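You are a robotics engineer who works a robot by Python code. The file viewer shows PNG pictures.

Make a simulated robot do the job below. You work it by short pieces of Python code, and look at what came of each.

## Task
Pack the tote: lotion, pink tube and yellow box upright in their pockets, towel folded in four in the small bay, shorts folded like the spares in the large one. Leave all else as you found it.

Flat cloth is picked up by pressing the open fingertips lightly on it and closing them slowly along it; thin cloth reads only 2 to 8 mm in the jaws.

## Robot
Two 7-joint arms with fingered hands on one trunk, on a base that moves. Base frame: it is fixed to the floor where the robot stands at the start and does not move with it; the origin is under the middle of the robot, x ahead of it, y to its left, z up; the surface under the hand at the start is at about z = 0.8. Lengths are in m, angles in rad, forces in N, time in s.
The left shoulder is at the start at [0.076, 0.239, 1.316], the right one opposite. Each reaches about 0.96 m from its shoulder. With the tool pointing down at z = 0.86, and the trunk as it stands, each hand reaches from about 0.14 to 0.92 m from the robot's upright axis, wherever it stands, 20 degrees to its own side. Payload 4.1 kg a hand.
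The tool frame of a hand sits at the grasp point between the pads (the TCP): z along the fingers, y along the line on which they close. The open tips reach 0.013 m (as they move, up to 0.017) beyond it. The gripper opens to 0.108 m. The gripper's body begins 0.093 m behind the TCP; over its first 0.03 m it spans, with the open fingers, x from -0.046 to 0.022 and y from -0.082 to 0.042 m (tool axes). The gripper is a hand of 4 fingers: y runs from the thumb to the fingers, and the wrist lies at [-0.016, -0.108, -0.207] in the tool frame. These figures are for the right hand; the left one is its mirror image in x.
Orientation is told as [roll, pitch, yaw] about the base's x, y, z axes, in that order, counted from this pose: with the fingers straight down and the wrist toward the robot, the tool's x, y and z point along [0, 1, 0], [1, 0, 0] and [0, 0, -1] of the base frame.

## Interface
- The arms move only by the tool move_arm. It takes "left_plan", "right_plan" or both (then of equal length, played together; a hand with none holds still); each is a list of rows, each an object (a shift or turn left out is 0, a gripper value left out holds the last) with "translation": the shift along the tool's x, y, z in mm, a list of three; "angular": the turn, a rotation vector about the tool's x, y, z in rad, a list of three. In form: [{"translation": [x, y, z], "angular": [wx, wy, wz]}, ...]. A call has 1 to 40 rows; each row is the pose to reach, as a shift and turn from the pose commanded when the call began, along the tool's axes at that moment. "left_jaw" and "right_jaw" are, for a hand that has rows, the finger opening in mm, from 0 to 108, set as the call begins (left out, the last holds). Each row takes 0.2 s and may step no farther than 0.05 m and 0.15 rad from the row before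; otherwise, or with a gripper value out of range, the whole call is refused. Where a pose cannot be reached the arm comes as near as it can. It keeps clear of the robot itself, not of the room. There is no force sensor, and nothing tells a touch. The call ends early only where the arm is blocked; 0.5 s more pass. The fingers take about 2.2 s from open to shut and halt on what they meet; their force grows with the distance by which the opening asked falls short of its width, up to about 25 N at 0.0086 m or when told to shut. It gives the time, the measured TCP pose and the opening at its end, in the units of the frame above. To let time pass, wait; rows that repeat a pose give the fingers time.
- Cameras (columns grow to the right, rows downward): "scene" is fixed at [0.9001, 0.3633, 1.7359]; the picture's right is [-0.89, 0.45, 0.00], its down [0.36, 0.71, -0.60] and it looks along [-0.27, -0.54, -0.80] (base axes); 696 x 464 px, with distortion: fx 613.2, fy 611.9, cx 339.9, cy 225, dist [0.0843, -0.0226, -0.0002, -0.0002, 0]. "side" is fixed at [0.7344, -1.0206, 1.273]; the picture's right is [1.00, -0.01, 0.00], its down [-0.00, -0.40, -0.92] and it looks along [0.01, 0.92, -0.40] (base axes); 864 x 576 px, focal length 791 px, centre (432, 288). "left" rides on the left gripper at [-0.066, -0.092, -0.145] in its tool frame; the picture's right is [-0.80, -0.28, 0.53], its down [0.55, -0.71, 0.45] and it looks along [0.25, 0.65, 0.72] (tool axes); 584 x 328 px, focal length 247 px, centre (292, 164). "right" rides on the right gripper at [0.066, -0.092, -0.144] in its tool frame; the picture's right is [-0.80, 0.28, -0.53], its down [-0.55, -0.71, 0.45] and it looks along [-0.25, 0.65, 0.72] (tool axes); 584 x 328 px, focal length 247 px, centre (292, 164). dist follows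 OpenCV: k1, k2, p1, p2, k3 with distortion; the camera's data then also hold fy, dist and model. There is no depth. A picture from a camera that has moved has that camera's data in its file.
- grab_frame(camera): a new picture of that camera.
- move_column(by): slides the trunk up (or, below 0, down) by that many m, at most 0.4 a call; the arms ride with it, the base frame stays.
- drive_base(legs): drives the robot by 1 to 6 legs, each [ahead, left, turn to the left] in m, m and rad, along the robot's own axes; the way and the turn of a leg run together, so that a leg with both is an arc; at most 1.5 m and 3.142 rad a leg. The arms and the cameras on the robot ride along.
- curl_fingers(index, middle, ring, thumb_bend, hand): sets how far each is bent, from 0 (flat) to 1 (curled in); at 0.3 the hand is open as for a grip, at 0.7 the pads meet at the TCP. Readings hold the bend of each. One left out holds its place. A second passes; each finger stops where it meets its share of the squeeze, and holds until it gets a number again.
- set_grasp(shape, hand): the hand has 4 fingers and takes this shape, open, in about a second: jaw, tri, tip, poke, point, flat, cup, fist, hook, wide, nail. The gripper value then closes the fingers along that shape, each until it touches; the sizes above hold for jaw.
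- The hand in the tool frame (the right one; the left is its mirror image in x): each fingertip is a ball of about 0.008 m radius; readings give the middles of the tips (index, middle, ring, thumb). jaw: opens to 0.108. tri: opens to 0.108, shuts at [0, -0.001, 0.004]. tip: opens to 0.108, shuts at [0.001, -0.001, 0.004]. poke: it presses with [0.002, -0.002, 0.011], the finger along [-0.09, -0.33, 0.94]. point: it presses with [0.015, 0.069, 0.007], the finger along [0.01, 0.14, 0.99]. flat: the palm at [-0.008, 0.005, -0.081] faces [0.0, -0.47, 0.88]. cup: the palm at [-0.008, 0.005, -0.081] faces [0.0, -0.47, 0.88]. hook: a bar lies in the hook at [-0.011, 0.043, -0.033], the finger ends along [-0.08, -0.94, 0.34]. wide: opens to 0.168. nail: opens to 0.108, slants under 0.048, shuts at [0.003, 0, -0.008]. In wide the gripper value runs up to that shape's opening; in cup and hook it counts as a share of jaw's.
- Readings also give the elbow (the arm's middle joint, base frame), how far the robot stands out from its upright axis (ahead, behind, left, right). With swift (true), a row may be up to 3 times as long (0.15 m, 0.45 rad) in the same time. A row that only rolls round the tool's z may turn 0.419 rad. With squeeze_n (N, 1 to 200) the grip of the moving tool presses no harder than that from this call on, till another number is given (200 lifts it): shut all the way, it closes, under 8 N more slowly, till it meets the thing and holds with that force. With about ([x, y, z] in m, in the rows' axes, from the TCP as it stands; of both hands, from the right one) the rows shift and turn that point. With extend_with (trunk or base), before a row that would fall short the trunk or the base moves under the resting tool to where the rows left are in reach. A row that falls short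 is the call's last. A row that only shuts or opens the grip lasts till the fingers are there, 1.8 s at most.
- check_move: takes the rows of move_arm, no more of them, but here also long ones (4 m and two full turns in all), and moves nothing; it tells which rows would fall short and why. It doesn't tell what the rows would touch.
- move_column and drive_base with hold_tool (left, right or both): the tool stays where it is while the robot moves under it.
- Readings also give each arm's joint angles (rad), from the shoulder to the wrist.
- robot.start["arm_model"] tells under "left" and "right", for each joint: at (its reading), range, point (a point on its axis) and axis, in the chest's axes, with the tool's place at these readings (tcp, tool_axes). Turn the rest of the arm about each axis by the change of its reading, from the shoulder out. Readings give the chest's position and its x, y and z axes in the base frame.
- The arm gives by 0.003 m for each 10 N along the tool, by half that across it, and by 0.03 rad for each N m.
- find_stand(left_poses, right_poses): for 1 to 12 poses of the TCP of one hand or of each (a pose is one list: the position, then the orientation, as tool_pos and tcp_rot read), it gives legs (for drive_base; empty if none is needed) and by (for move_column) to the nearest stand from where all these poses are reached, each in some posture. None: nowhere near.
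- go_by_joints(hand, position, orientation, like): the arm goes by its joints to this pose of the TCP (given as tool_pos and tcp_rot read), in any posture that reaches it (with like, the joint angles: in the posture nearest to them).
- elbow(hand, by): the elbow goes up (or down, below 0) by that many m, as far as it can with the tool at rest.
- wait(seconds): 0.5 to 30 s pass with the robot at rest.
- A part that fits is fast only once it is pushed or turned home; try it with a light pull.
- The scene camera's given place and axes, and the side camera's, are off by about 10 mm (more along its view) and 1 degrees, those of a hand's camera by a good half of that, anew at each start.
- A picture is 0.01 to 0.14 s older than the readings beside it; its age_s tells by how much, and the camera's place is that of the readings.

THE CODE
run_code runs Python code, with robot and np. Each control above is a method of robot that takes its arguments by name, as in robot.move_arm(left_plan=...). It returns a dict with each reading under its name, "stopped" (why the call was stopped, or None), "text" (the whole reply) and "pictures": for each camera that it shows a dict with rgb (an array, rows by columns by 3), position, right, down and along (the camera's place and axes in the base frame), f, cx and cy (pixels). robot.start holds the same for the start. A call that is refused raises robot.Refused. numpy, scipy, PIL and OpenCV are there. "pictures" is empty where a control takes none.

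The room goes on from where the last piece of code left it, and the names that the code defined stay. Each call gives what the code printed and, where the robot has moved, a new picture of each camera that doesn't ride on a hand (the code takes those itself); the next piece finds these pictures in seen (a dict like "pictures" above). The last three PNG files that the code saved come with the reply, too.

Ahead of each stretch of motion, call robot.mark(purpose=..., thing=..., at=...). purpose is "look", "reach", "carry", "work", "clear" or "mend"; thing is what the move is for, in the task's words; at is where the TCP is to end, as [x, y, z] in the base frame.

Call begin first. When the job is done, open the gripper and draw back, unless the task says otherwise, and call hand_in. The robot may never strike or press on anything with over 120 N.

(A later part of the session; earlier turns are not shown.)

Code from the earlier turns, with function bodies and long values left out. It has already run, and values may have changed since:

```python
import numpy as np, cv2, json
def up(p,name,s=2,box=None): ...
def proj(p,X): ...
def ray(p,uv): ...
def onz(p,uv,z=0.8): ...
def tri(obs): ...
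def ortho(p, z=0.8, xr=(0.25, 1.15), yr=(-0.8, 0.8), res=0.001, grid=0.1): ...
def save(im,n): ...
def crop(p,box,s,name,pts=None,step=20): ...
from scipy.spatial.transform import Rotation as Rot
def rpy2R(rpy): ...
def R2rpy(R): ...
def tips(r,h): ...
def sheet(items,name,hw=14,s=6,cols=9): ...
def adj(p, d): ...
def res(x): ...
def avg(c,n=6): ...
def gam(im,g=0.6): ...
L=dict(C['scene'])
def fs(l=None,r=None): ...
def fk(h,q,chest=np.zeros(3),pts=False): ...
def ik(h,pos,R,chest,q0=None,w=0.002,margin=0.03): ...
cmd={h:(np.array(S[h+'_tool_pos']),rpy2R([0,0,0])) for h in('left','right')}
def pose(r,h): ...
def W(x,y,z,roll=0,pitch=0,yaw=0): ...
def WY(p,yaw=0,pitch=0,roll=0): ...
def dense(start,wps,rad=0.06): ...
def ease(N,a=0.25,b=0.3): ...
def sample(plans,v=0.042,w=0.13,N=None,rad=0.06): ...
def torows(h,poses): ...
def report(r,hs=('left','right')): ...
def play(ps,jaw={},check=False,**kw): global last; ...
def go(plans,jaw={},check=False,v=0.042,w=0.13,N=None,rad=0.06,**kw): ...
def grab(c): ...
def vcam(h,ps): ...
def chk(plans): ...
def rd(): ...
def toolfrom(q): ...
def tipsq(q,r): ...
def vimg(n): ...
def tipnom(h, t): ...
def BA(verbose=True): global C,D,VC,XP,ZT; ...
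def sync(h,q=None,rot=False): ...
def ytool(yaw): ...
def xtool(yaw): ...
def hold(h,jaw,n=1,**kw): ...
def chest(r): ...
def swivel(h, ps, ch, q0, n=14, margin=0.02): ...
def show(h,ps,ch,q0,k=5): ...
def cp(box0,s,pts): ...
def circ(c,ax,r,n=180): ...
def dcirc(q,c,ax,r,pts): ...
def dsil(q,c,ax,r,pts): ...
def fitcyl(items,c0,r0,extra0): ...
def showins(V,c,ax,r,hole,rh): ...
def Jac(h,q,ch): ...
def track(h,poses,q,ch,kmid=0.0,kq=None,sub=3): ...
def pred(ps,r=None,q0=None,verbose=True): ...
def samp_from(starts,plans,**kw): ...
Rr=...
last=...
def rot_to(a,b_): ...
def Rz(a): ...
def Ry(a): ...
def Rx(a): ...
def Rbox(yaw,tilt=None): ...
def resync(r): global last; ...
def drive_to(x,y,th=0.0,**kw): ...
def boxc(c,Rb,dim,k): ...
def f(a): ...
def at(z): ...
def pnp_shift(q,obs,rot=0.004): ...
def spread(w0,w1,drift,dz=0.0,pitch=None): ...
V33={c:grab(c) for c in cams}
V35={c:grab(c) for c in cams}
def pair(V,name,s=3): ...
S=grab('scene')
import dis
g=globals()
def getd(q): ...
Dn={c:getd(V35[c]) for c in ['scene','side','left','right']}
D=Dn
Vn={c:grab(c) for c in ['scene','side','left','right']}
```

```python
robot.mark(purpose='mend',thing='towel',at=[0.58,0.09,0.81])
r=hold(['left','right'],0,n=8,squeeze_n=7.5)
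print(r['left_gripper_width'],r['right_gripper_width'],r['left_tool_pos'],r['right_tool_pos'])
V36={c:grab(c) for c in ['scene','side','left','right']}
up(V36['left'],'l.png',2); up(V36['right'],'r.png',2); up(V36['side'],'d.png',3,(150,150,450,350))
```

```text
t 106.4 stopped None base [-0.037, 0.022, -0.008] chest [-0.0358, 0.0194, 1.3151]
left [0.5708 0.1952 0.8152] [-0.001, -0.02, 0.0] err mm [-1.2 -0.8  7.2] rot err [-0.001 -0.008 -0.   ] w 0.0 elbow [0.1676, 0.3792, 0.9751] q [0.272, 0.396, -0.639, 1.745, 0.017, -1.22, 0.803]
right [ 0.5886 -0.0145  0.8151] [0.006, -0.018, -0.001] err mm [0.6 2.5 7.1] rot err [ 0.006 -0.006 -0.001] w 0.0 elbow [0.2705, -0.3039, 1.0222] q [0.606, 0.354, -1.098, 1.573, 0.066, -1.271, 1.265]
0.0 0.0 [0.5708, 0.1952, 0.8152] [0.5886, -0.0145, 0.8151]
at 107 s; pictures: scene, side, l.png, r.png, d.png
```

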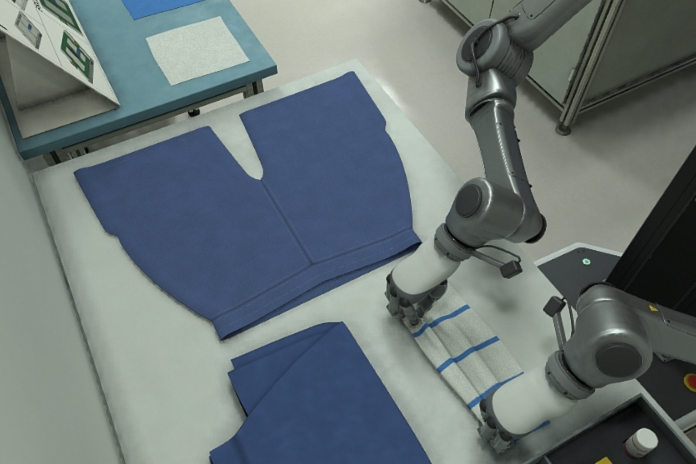

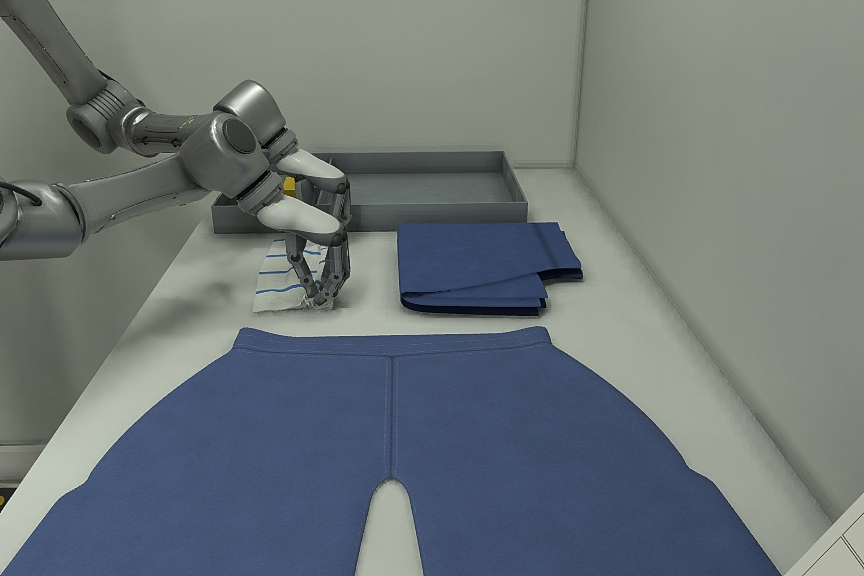

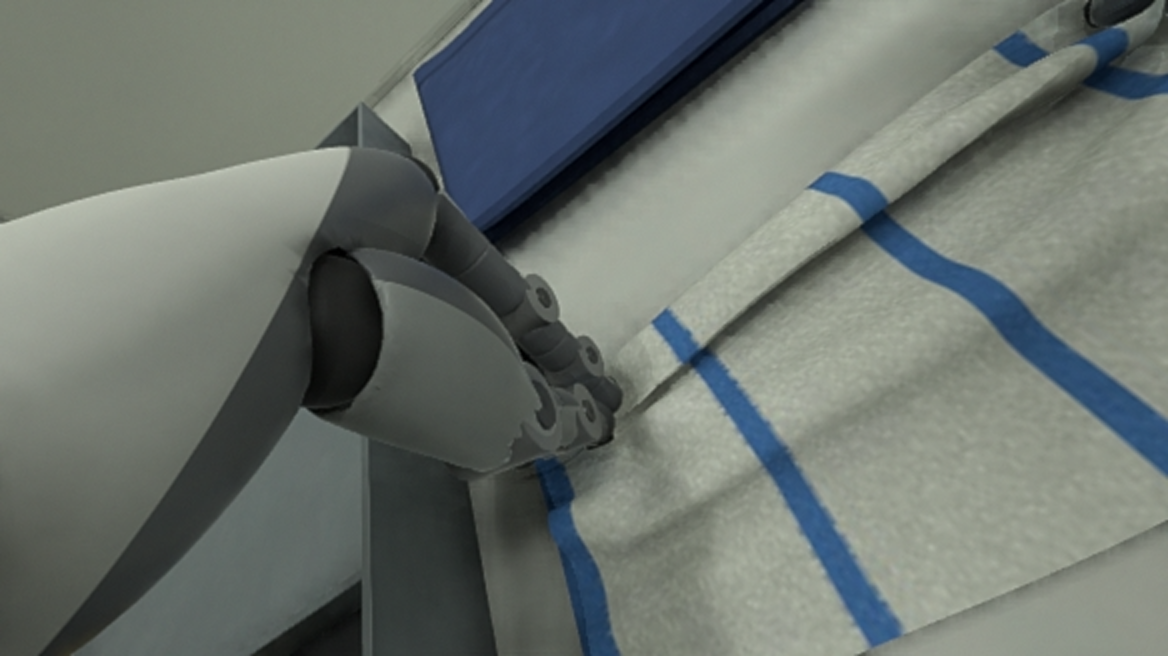

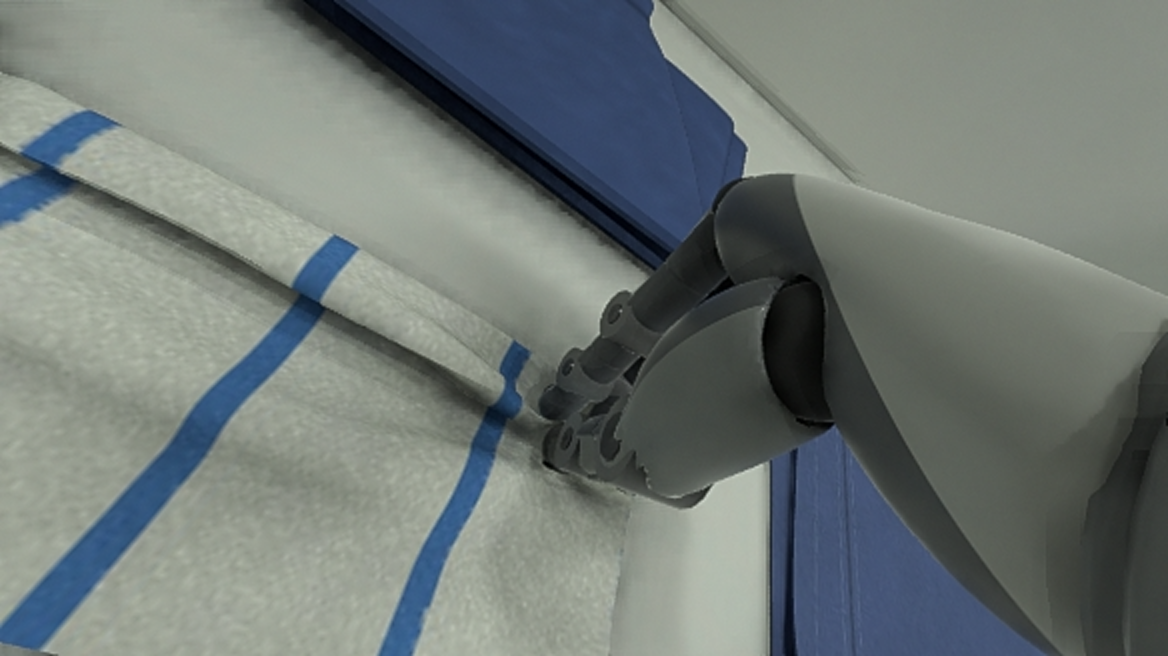

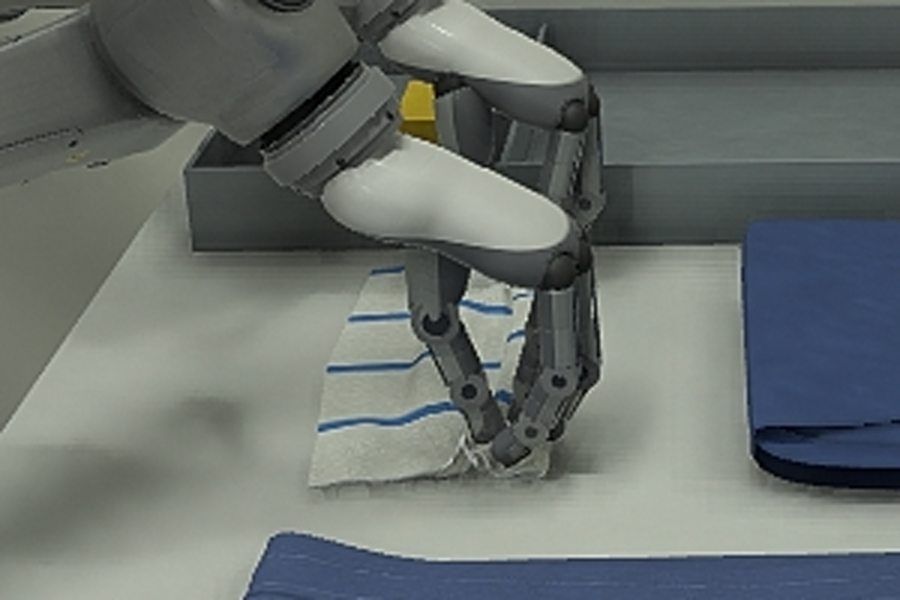

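```python
robot.mark(purpose='mend',thing='towel',at=[0.53,0.09,0.96])
r=go({'left':[W(0.570,0.196,0.83,0,-0.012,0),W(0.53,0.196,0.96,0,0,0)],'right':[W(0.584,-0.017,0.83,0,-0.012,0),W(0.53,-0.017,0.96,0,0,0)]},v=0.025,squeeze_n=20)
V37={c:grab(c) for c in ['scene','side','left','right']}
up(V37['left'],'l.png',2); up(V37['right'],'r.png',2); up(V37['side'],'d.png',3,(150,100,450,350))
```

```text
t 108.8 stopped None base [-0.0369, 0.022, -0.008] chest [-0.0319, 0.0216, 1.3152]
left [0.5291 0.1957 0.9612] [0.003, -0.006, 0.0] err mm [-0.9 -0.3  1.2] rot err [ 0.003 -0.006  0.   ] w 0.0 elbow [0.1927, 0.3967, 0.9937] q [0.335, 0.442, -0.564, 2.171, 0.124, -1.682, 0.785]
right [ 0.5307 -0.0181  0.9596] [0.001, -0.009, -0.004] err mm [ 0.7 -1.1 -0.4] rot err [ 0.001 -0.009 -0.004] w 0.0 elbow [0.2921, -0.3252, 1.0447] q [0.66, 0.417, -1.004, 2.046, 0.176, -1.726, 1.243]
at 110 s; pictures: scene, side, l.png, r.png, d.png
```

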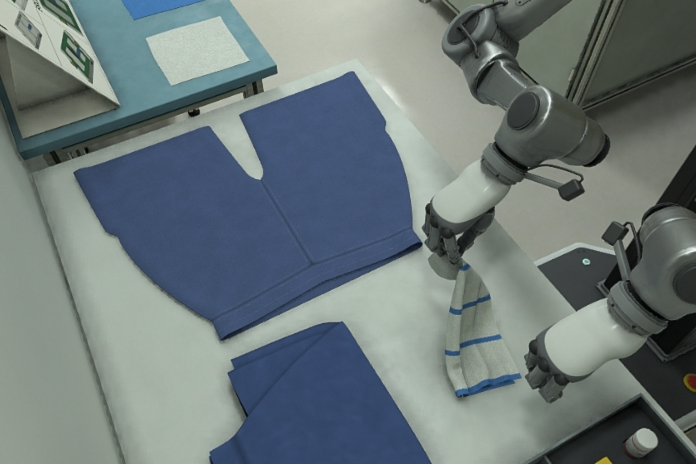

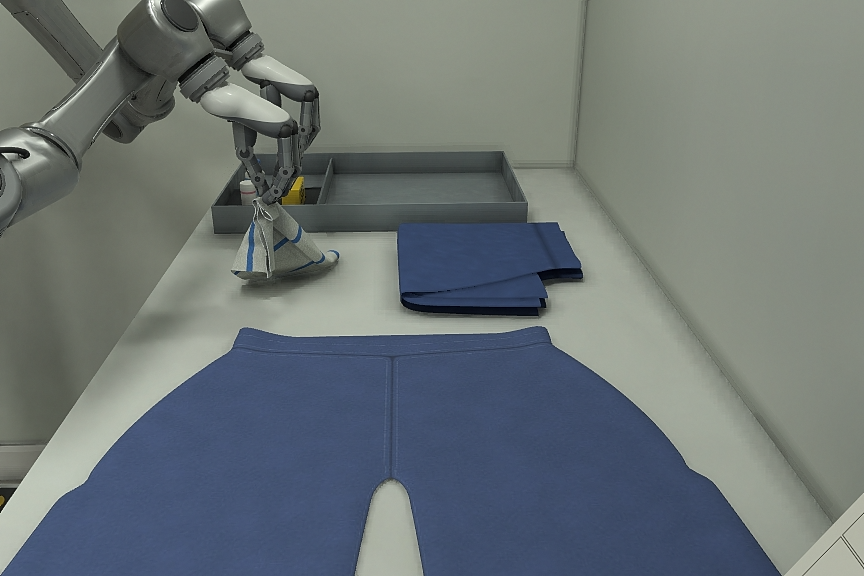

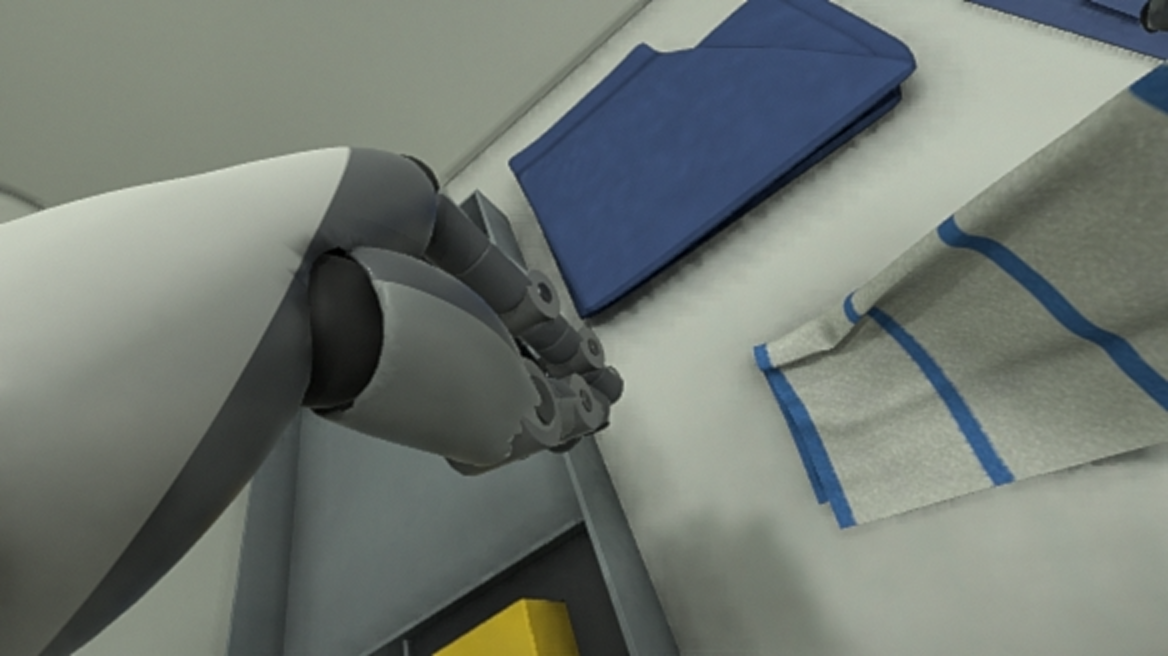

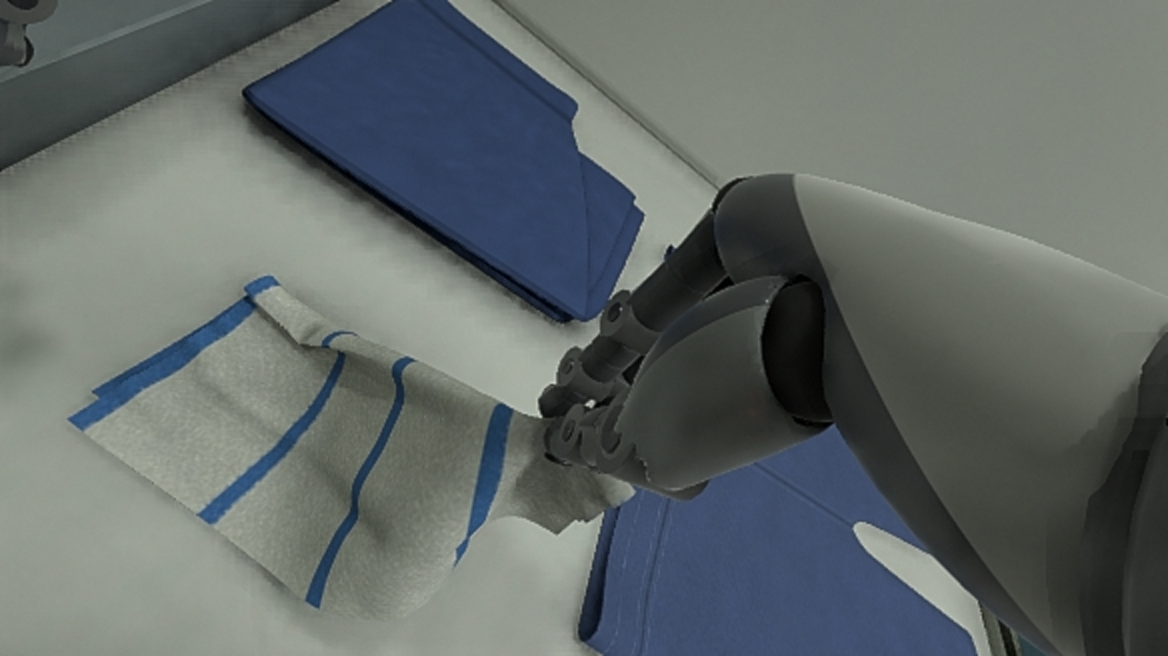

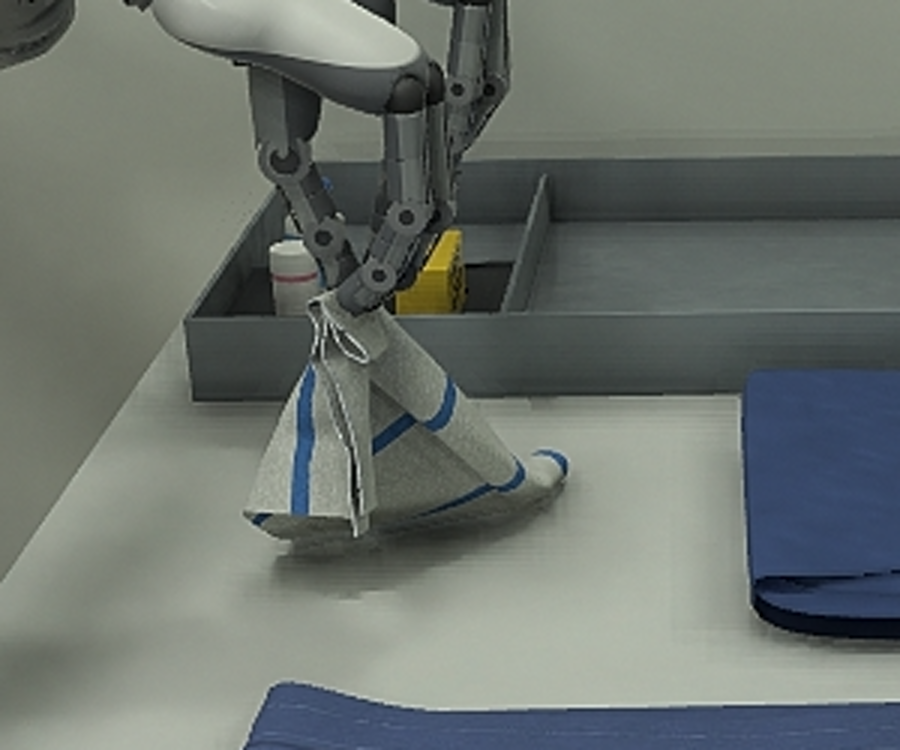

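```python
crop(V37['left'],(350,80,584,290),5,'l.png',step=20)
crop(V37['right'],(20,120,330,320),4,'r.png',step=20)
crop(V37['scene'],(410,230,550,410),6,'s.png',step=20)
```

```text
at 110 s; pictures: l.png, r.png, s.png
```

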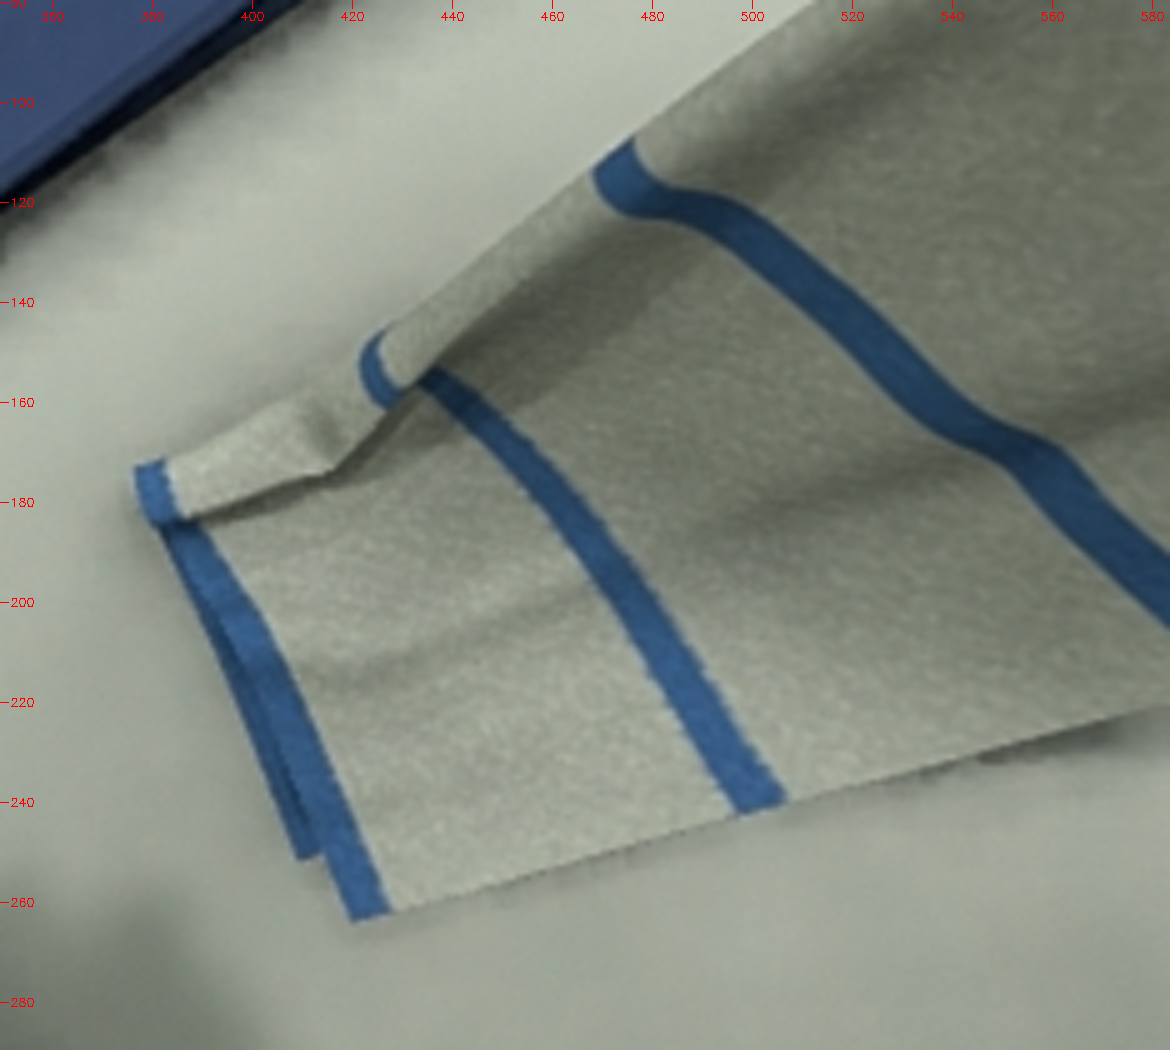

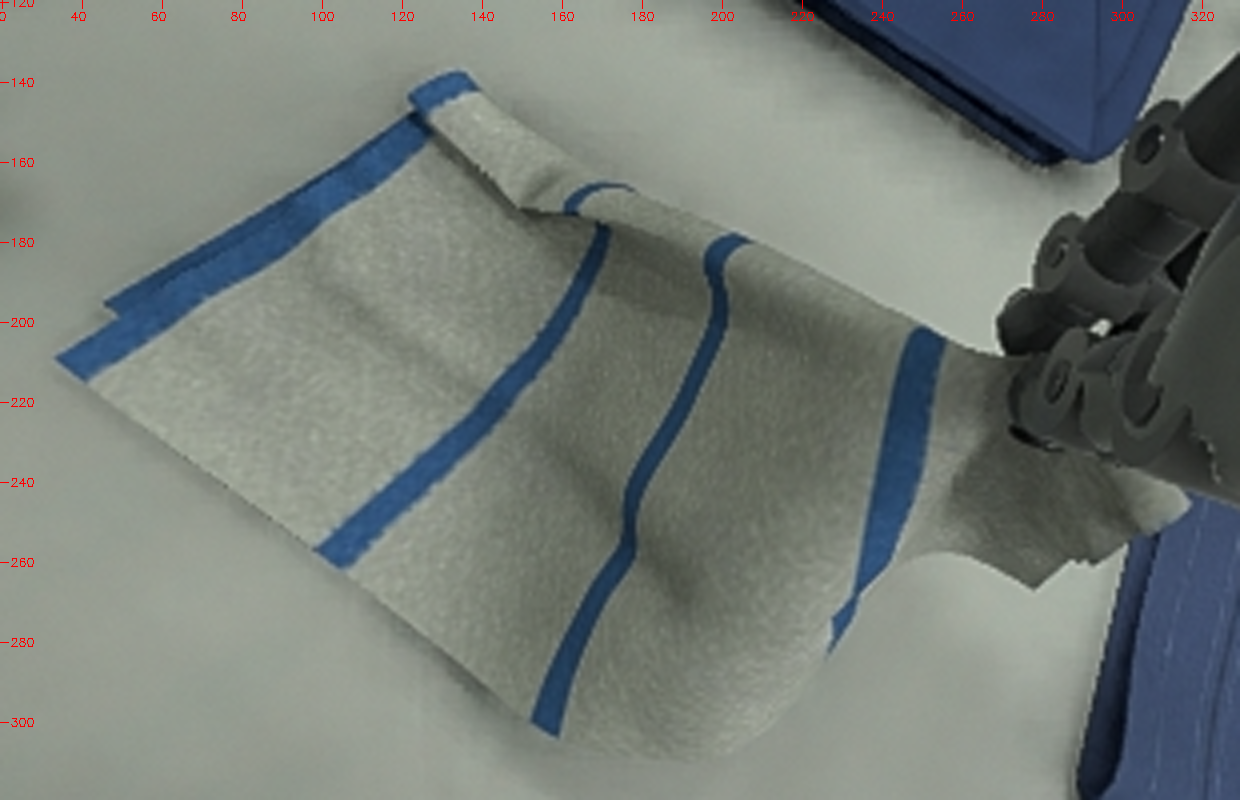

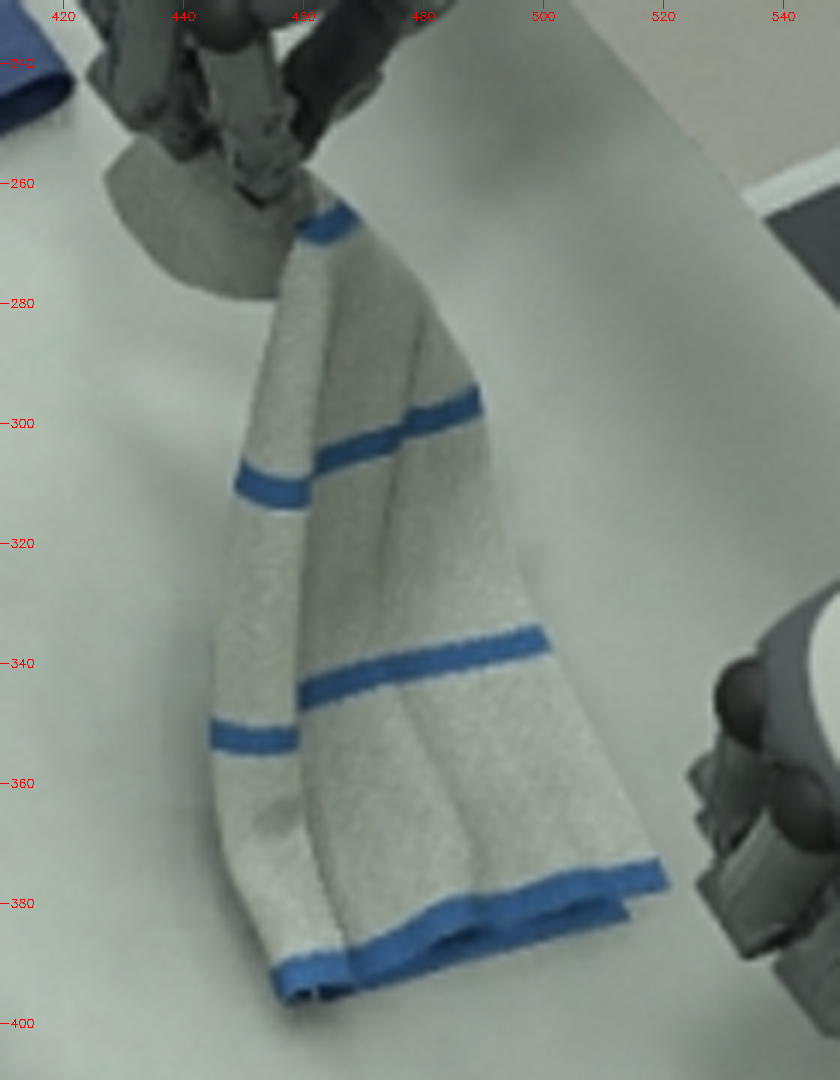

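```python
V=V37
for n,l,r_,s_ in [('top corner',(419.5,264),(33.5,209),(521,377.5)),('bot corner',(409,251.5),(45.5,195),(514.5,383)),('far fold',(376.5,173),(135,137),(455,394)),('flap tip',(381,185),(121.5,143.5),(469,394)),('flap bend',(416,174.5),(149,172),(461,372)),('s3 open',(501.5,241.5),(102,259.5),(500.5,336)),('s3 flap',(428,160),(162,172),(459,353))]:
    print(n,tri([(V['left'],l),(V['right'],r_),(V['scene'],s_)]))
print(tips(last,'right'))
```

```text
top corner (array([0.4894, 0.1498, 0.8033]), [array([-1.1, -1.6]), array([0.3, 1.5]), array([0.8, 0.2])])
bot corner (array([0.5038, 0.1523, 0.803 ]), [array([-1.2, -1.1]), array([0.5, 1.4]), array([0.6, 0.1])])
far fold (array([0.5977, 0.1321, 0.813 ]), [array([-0.4, -1.5]), array([2.7, 1.5]), array([2.4, 1.6])])
flap tip (array([0.5803, 0.1379, 0.8134]), [array([-1.8, -0.6]), array([0.5, 1.8]), array([ 0.3, -0.2])])
flap bend (array([0.5703, 0.0993, 0.8075]), [array([-1.8,  0.5]), array([-0.8,  0.8]), array([-0.9, -1.1])])
s3 open (array([0.4763, 0.0781, 0.8036]), [array([-1.4, -1.7]), array([0.4, 1.4]), array([0.8, 0.4])])
s3 flap (array([0.5651, 0.083 , 0.8355]), [array([-1.4, -0.9]), array([0.7, 1.4]), array([0.7, 0.3])])
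[[ 0.5336 -0.0097  0.955 ]
 [ 0.5342 -0.0283  0.9557]
 [ 0.5316 -0.0448  0.9605]
 [ 0.5223 -0.0169  0.9558]]
at 110 s; pictures: none, as the robot has not moved
```

```python
yw=-0.16
u=np.array([np.cos(yw),np.sin(yw),0]); vv=np.array([np.sin(yw),-np.cos(yw),0])
c0=np.array([0.4894,0.1498,0.0])
p0=c0+0.063*u+0.021*vv
print(p0)
robot.mark(purpose='mend',thing='towel',at=[p0[0],p0[1],0.81])
r=go({'left':[WY([0.535,0.16,0.875],yw*0.6,0.01),WY([p0[0],p0[1]+0.003,0.835],yw,0.012),WY([p0[0],p0[1],0.8105],yw,0.012)]},v=0.03,rad=0.03)
V38={c:grab(c) for c in ['scene','side','left','right']}
up(V38['left'],'l.png',2); up(V38['right'],'r.png',2)
print(tips(r,'left'))
```

```text
[0.5482 0.119  0.    ]
t 111.8 stopped None base [-0.037, 0.022, -0.008] chest [-0.0333, 0.0204, 1.3151]
left [0.5481 0.1171 0.8148] [0.003, 0.005, -0.163] err mm [-0.1 -1.9  4.3] rot err [ 0.002 -0.007 -0.003] w 0.0 elbow [0.1779, 0.3561, 0.972] q [0.302, 0.335, -0.75, 1.77, 0.023, -1.251, 0.754]
[[0.5528 0.1055 0.8087]
 [0.5463 0.1276 0.8128]
 [0.5525 0.1435 0.8142]
 [0.549  0.1135 0.8129]]
at 113 s; pictures: scene, side, l.png, r.png
```

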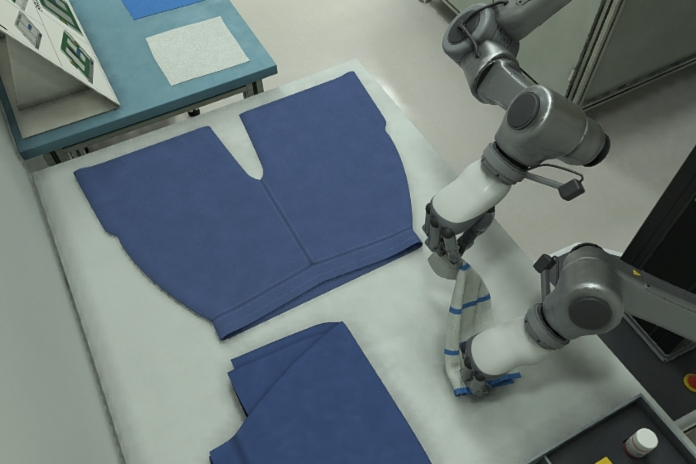

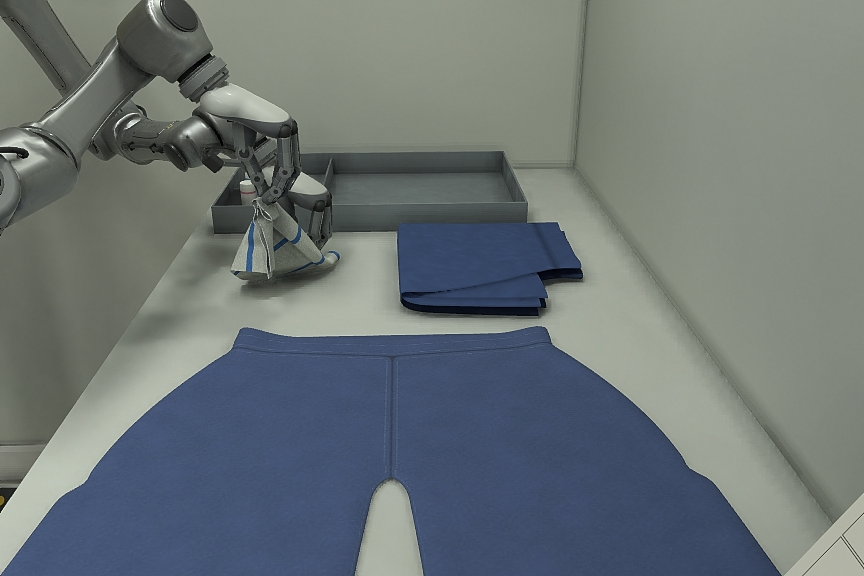

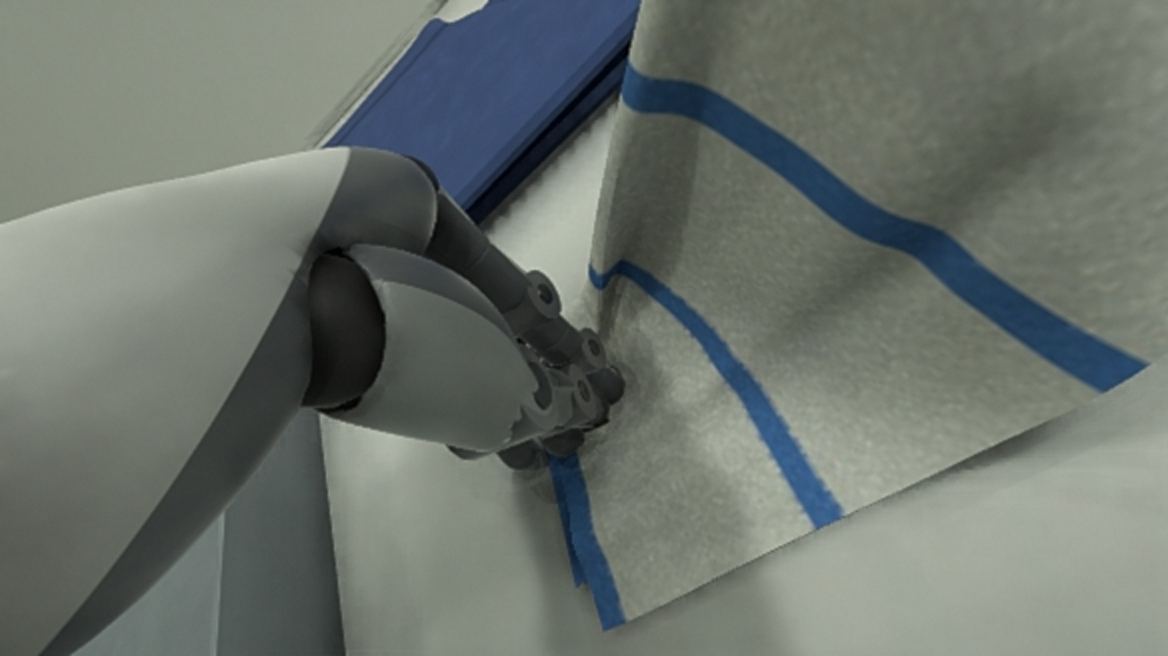

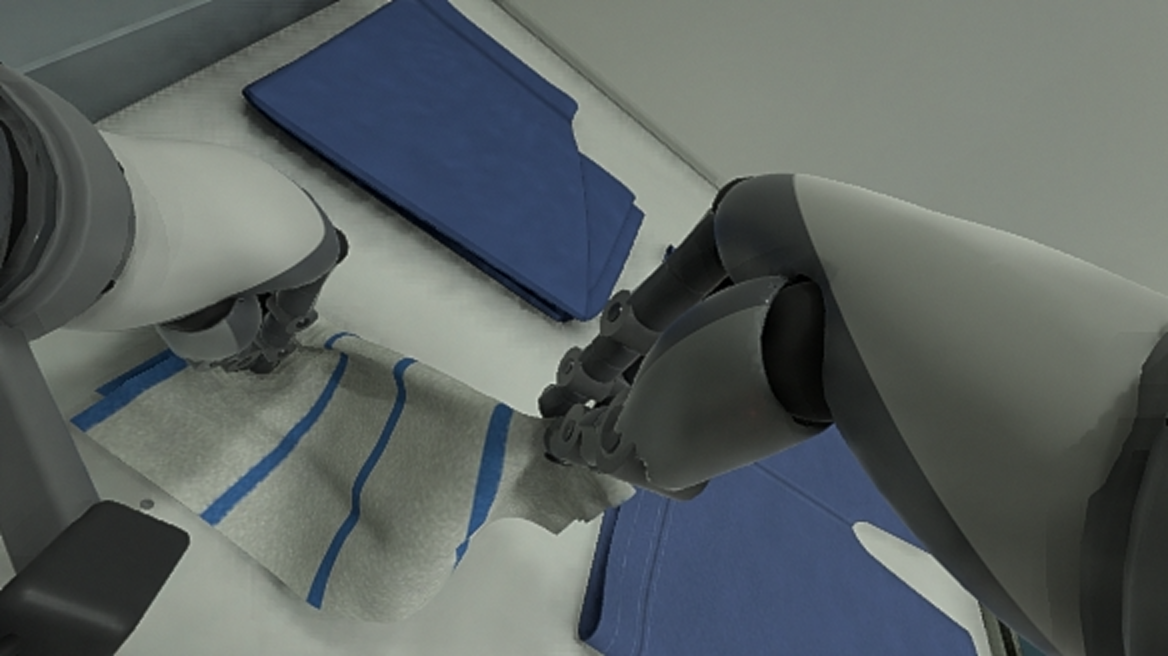

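```python
pa=cmd['left'][0].copy()
pb=pa+0.028*u; pb[2]=0.811
rows={'left':[WY(pa+(pb-pa)*s,yw,0.02) for s in [0.1,0.28,0.46,0.64,0.82,1.0,1.0]]}
r=play(rows,jaw={'left':54})
V39={c:grab(c) for c in ['scene','side','left','right']}
up(V39['left'],'l.png',3,(200,80,520,328)); up(V39['right'],'r.png',3,(20,100,340,328)); up(V39['scene'],'s.png',5,(410,240,560,420))
print(tips(r,'left'))
```

```text
t 116.5 stopped None base [-0.0369, 0.022, -0.008] chest [-0.0332, 0.0204, 1.3156]
left [0.5764 0.1127 0.8136] [0.004, 0.005, -0.163] err mm [ 0.5 -1.9  2.6] rot err [ 0.002 -0.015 -0.003] w 0.056 elbow [0.1989, 0.3455, 0.9763] q [0.36, 0.314, -0.738, 1.684, 0.051, -1.225, 0.742]
[[0.6095 0.0991 0.8086]
 [0.6132 0.1164 0.8088]
 [0.6151 0.1345 0.8134]
 [0.5423 0.1205 0.8108]]
at 117 s; pictures: scene, side, l.png, r.png, s.png
```

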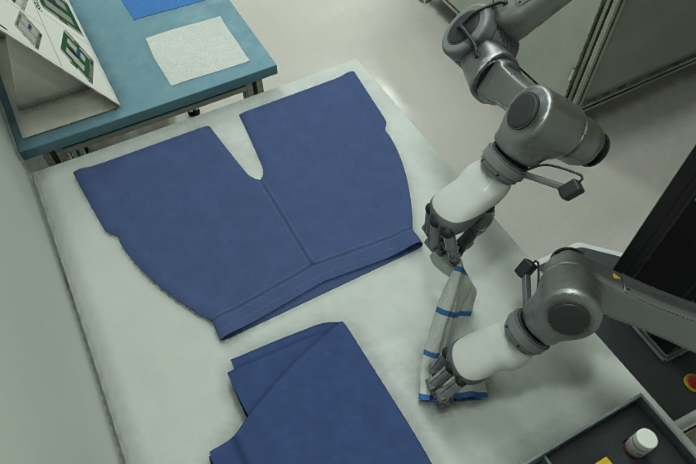

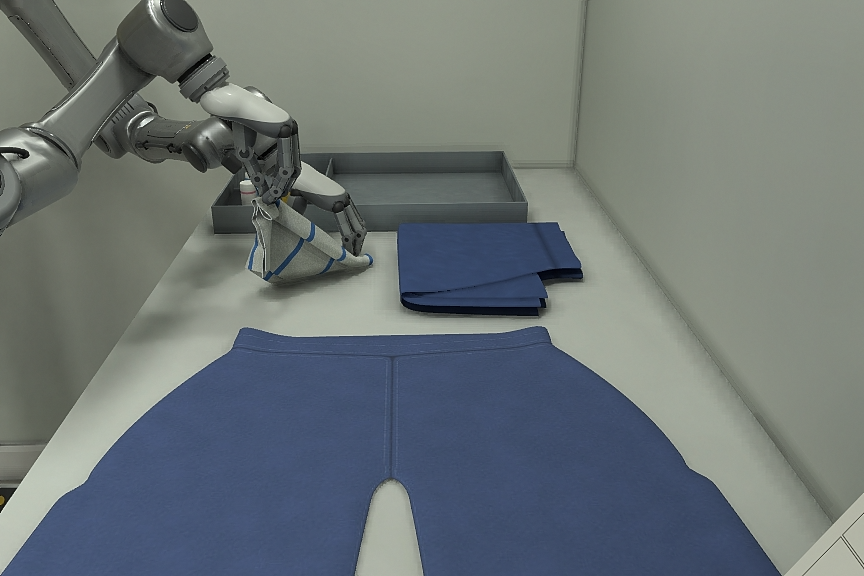

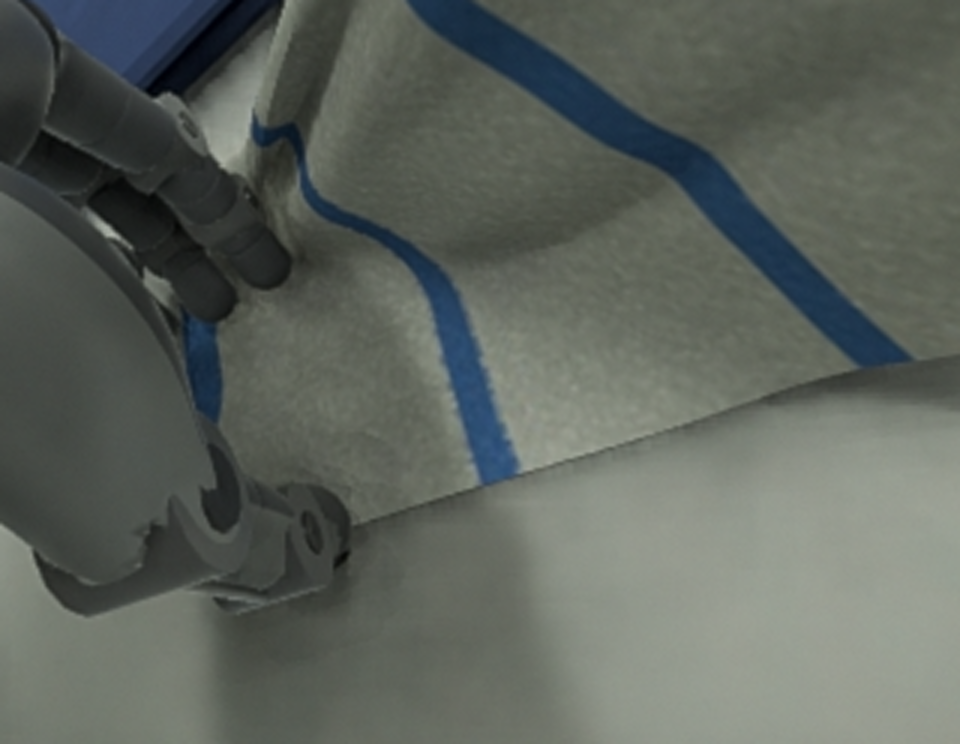

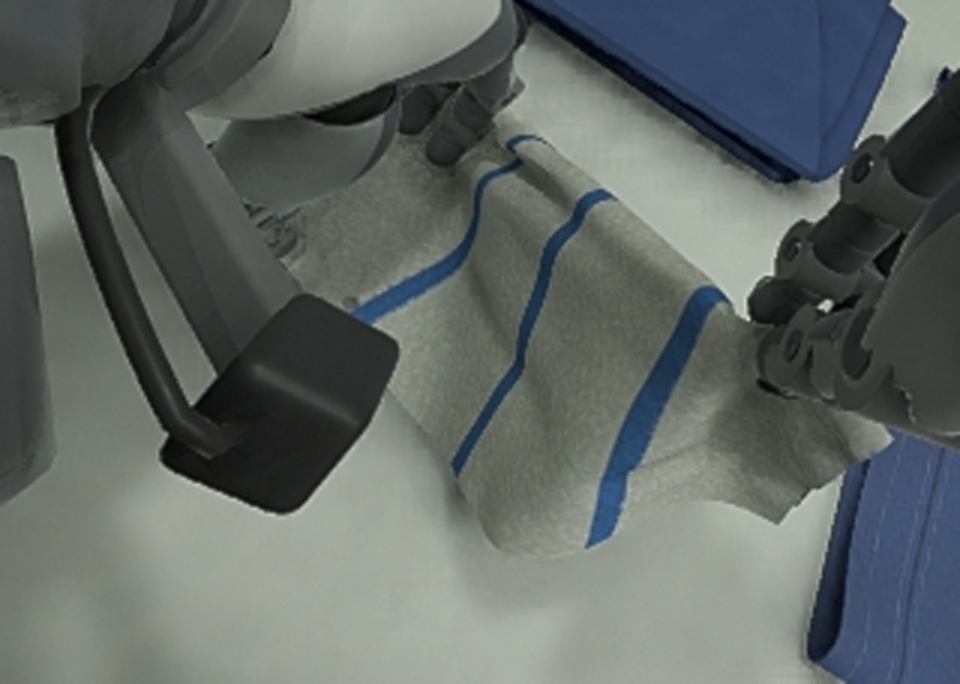

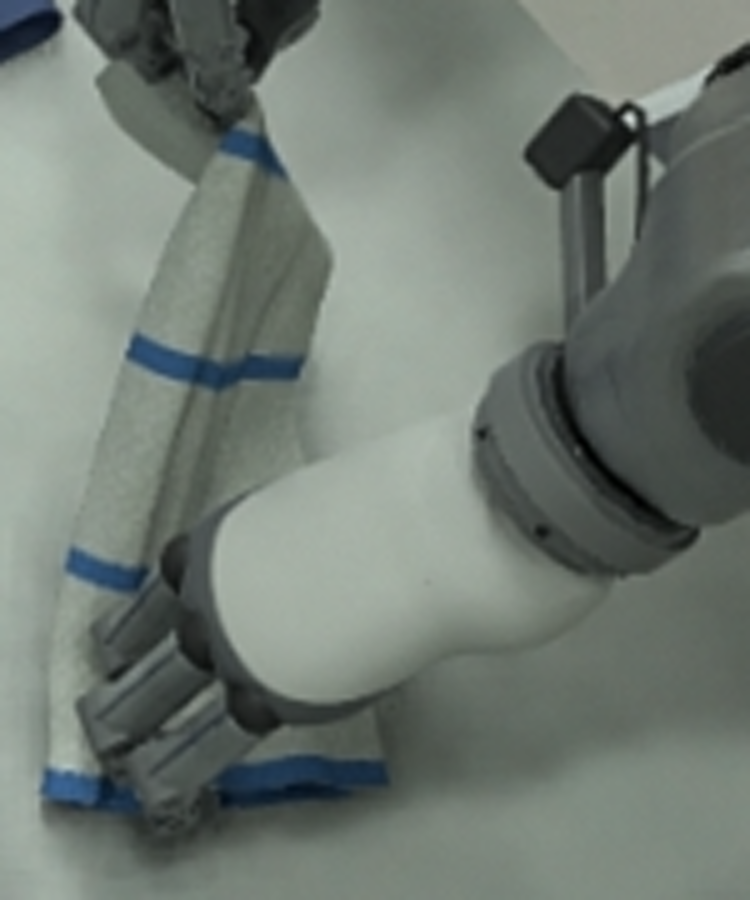

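```python
V=V39
print(last['left_fingertips'])
for n,uv,z in [('top corner',(487.6,396.6),0.803),('far fold',(418.6,400),0.812),('flap tip',(430,401),0.813)]:
    print(n,onz(V['scene'],uv,z))
crop(V['scene'],(410,360,500,420),12,'s.png',step=10)
crop(V['side'],(300,220,390,290),10,'d.png',step=10)
```

```text
[[-0.0081, 0.0349, 0.0048], [0.0096, 0.0357, 0.0047], [0.0278, 0.0346, 0.0001], [0.0022, -0.0349, 0.003]]
top corner [0.5541 0.1513 0.803 ]
far fold [0.6538 0.1115 0.812 ]
flap tip [0.6394 0.1208 0.813 ]
at 117 s; pictures: s.png, d.png
```

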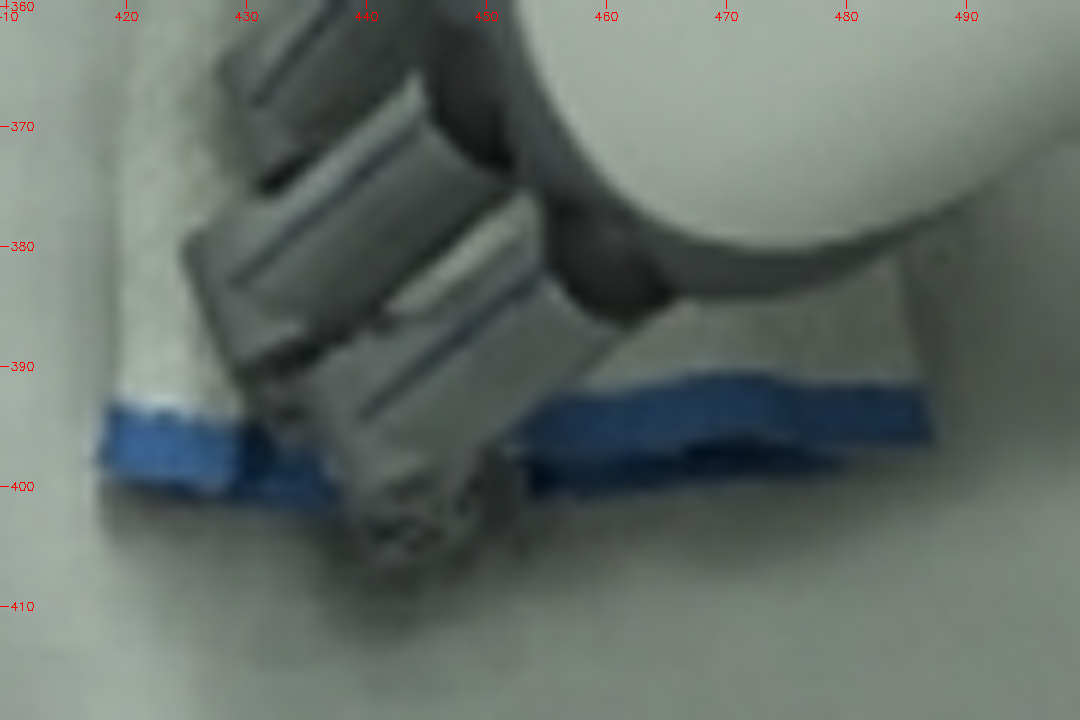

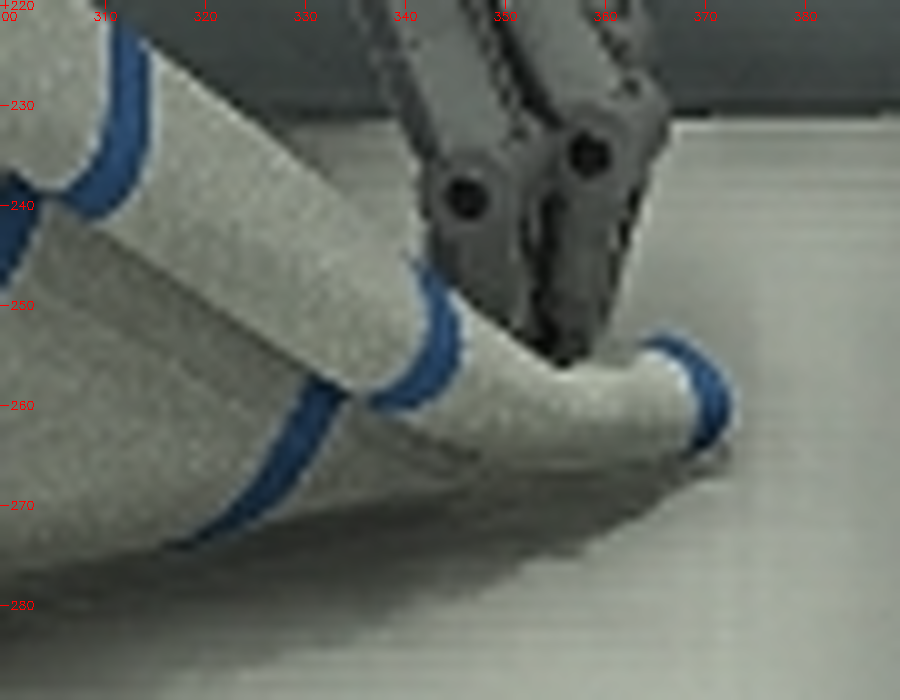

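```python
yw=-0.37
u=np.array([np.cos(yw),np.sin(yw),0]); vv=np.array([np.sin(yw),-np.cos(yw),0])
c0=np.array([0.5541,0.1513,0.0])
TH=c0+0.043*u+0.026*vv
def thumbpose(TH,z,w,yaw,pitch,roll=0):
    p,R=WY([0,0,0],yaw,pitch,roll)
    t=np.array([0.001,-(w+0.015)/2,0.003])
    return (np.array([TH[0],TH[1],z])-R@t,R)
robot.mark(purpose='mend',thing='towel',at=list(thumbpose(TH,0.806,0.018,yw,-0.15)[0]))
p1=cmd['left'][0].copy(); p1[2]=0.823
rows={'left':[WY(p1,-0.17,0.0),thumbpose(TH-0.012*u,0.823,0.025,-0.26,-0.07),thumbpose(TH-0.003*u,0.821,0.02,-0.34,-0.13),thumbpose(TH,0.815,0.018,yw,-0.15),thumbpose(TH,0.809,0.018,yw,-0.15),thumbpose(TH,0.8055,0.018,yw,-0.15)]}
play({'left':rows['left'][:1]}) if False else None
r=play(rows,jaw={'left':18})
print(tips(r,'left'))
V40={c:grab(c) for c in ['scene','side','left','right']}
up(V40['left'],'l.png',3,(200,80,520,328)); up(V40['scene'],'s.png',5,(400,240,550,420))
```

```text
t 118.6 stopped None base [-0.037, 0.022, -0.008] chest [-0.0334, 0.0212, 1.3147]
left [0.5974 0.1048 0.815 ] [0.006, -0.15, -0.373] err mm [-1.8 -0.   4.1] rot err [ 0.006 -0.002 -0.002] w 0.019 elbow [0.1998, 0.3669, 0.9856] q [0.367, 0.384, -0.777, 1.658, 0.093, -0.946, 0.621]
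[[0.6091 0.0905 0.8132]
 [0.6171 0.1083 0.8138]
 [0.6228 0.1233 0.8181]
 [0.5837 0.1094 0.8094]]
at 119 s; pictures: scene, side, l.png, s.png
```

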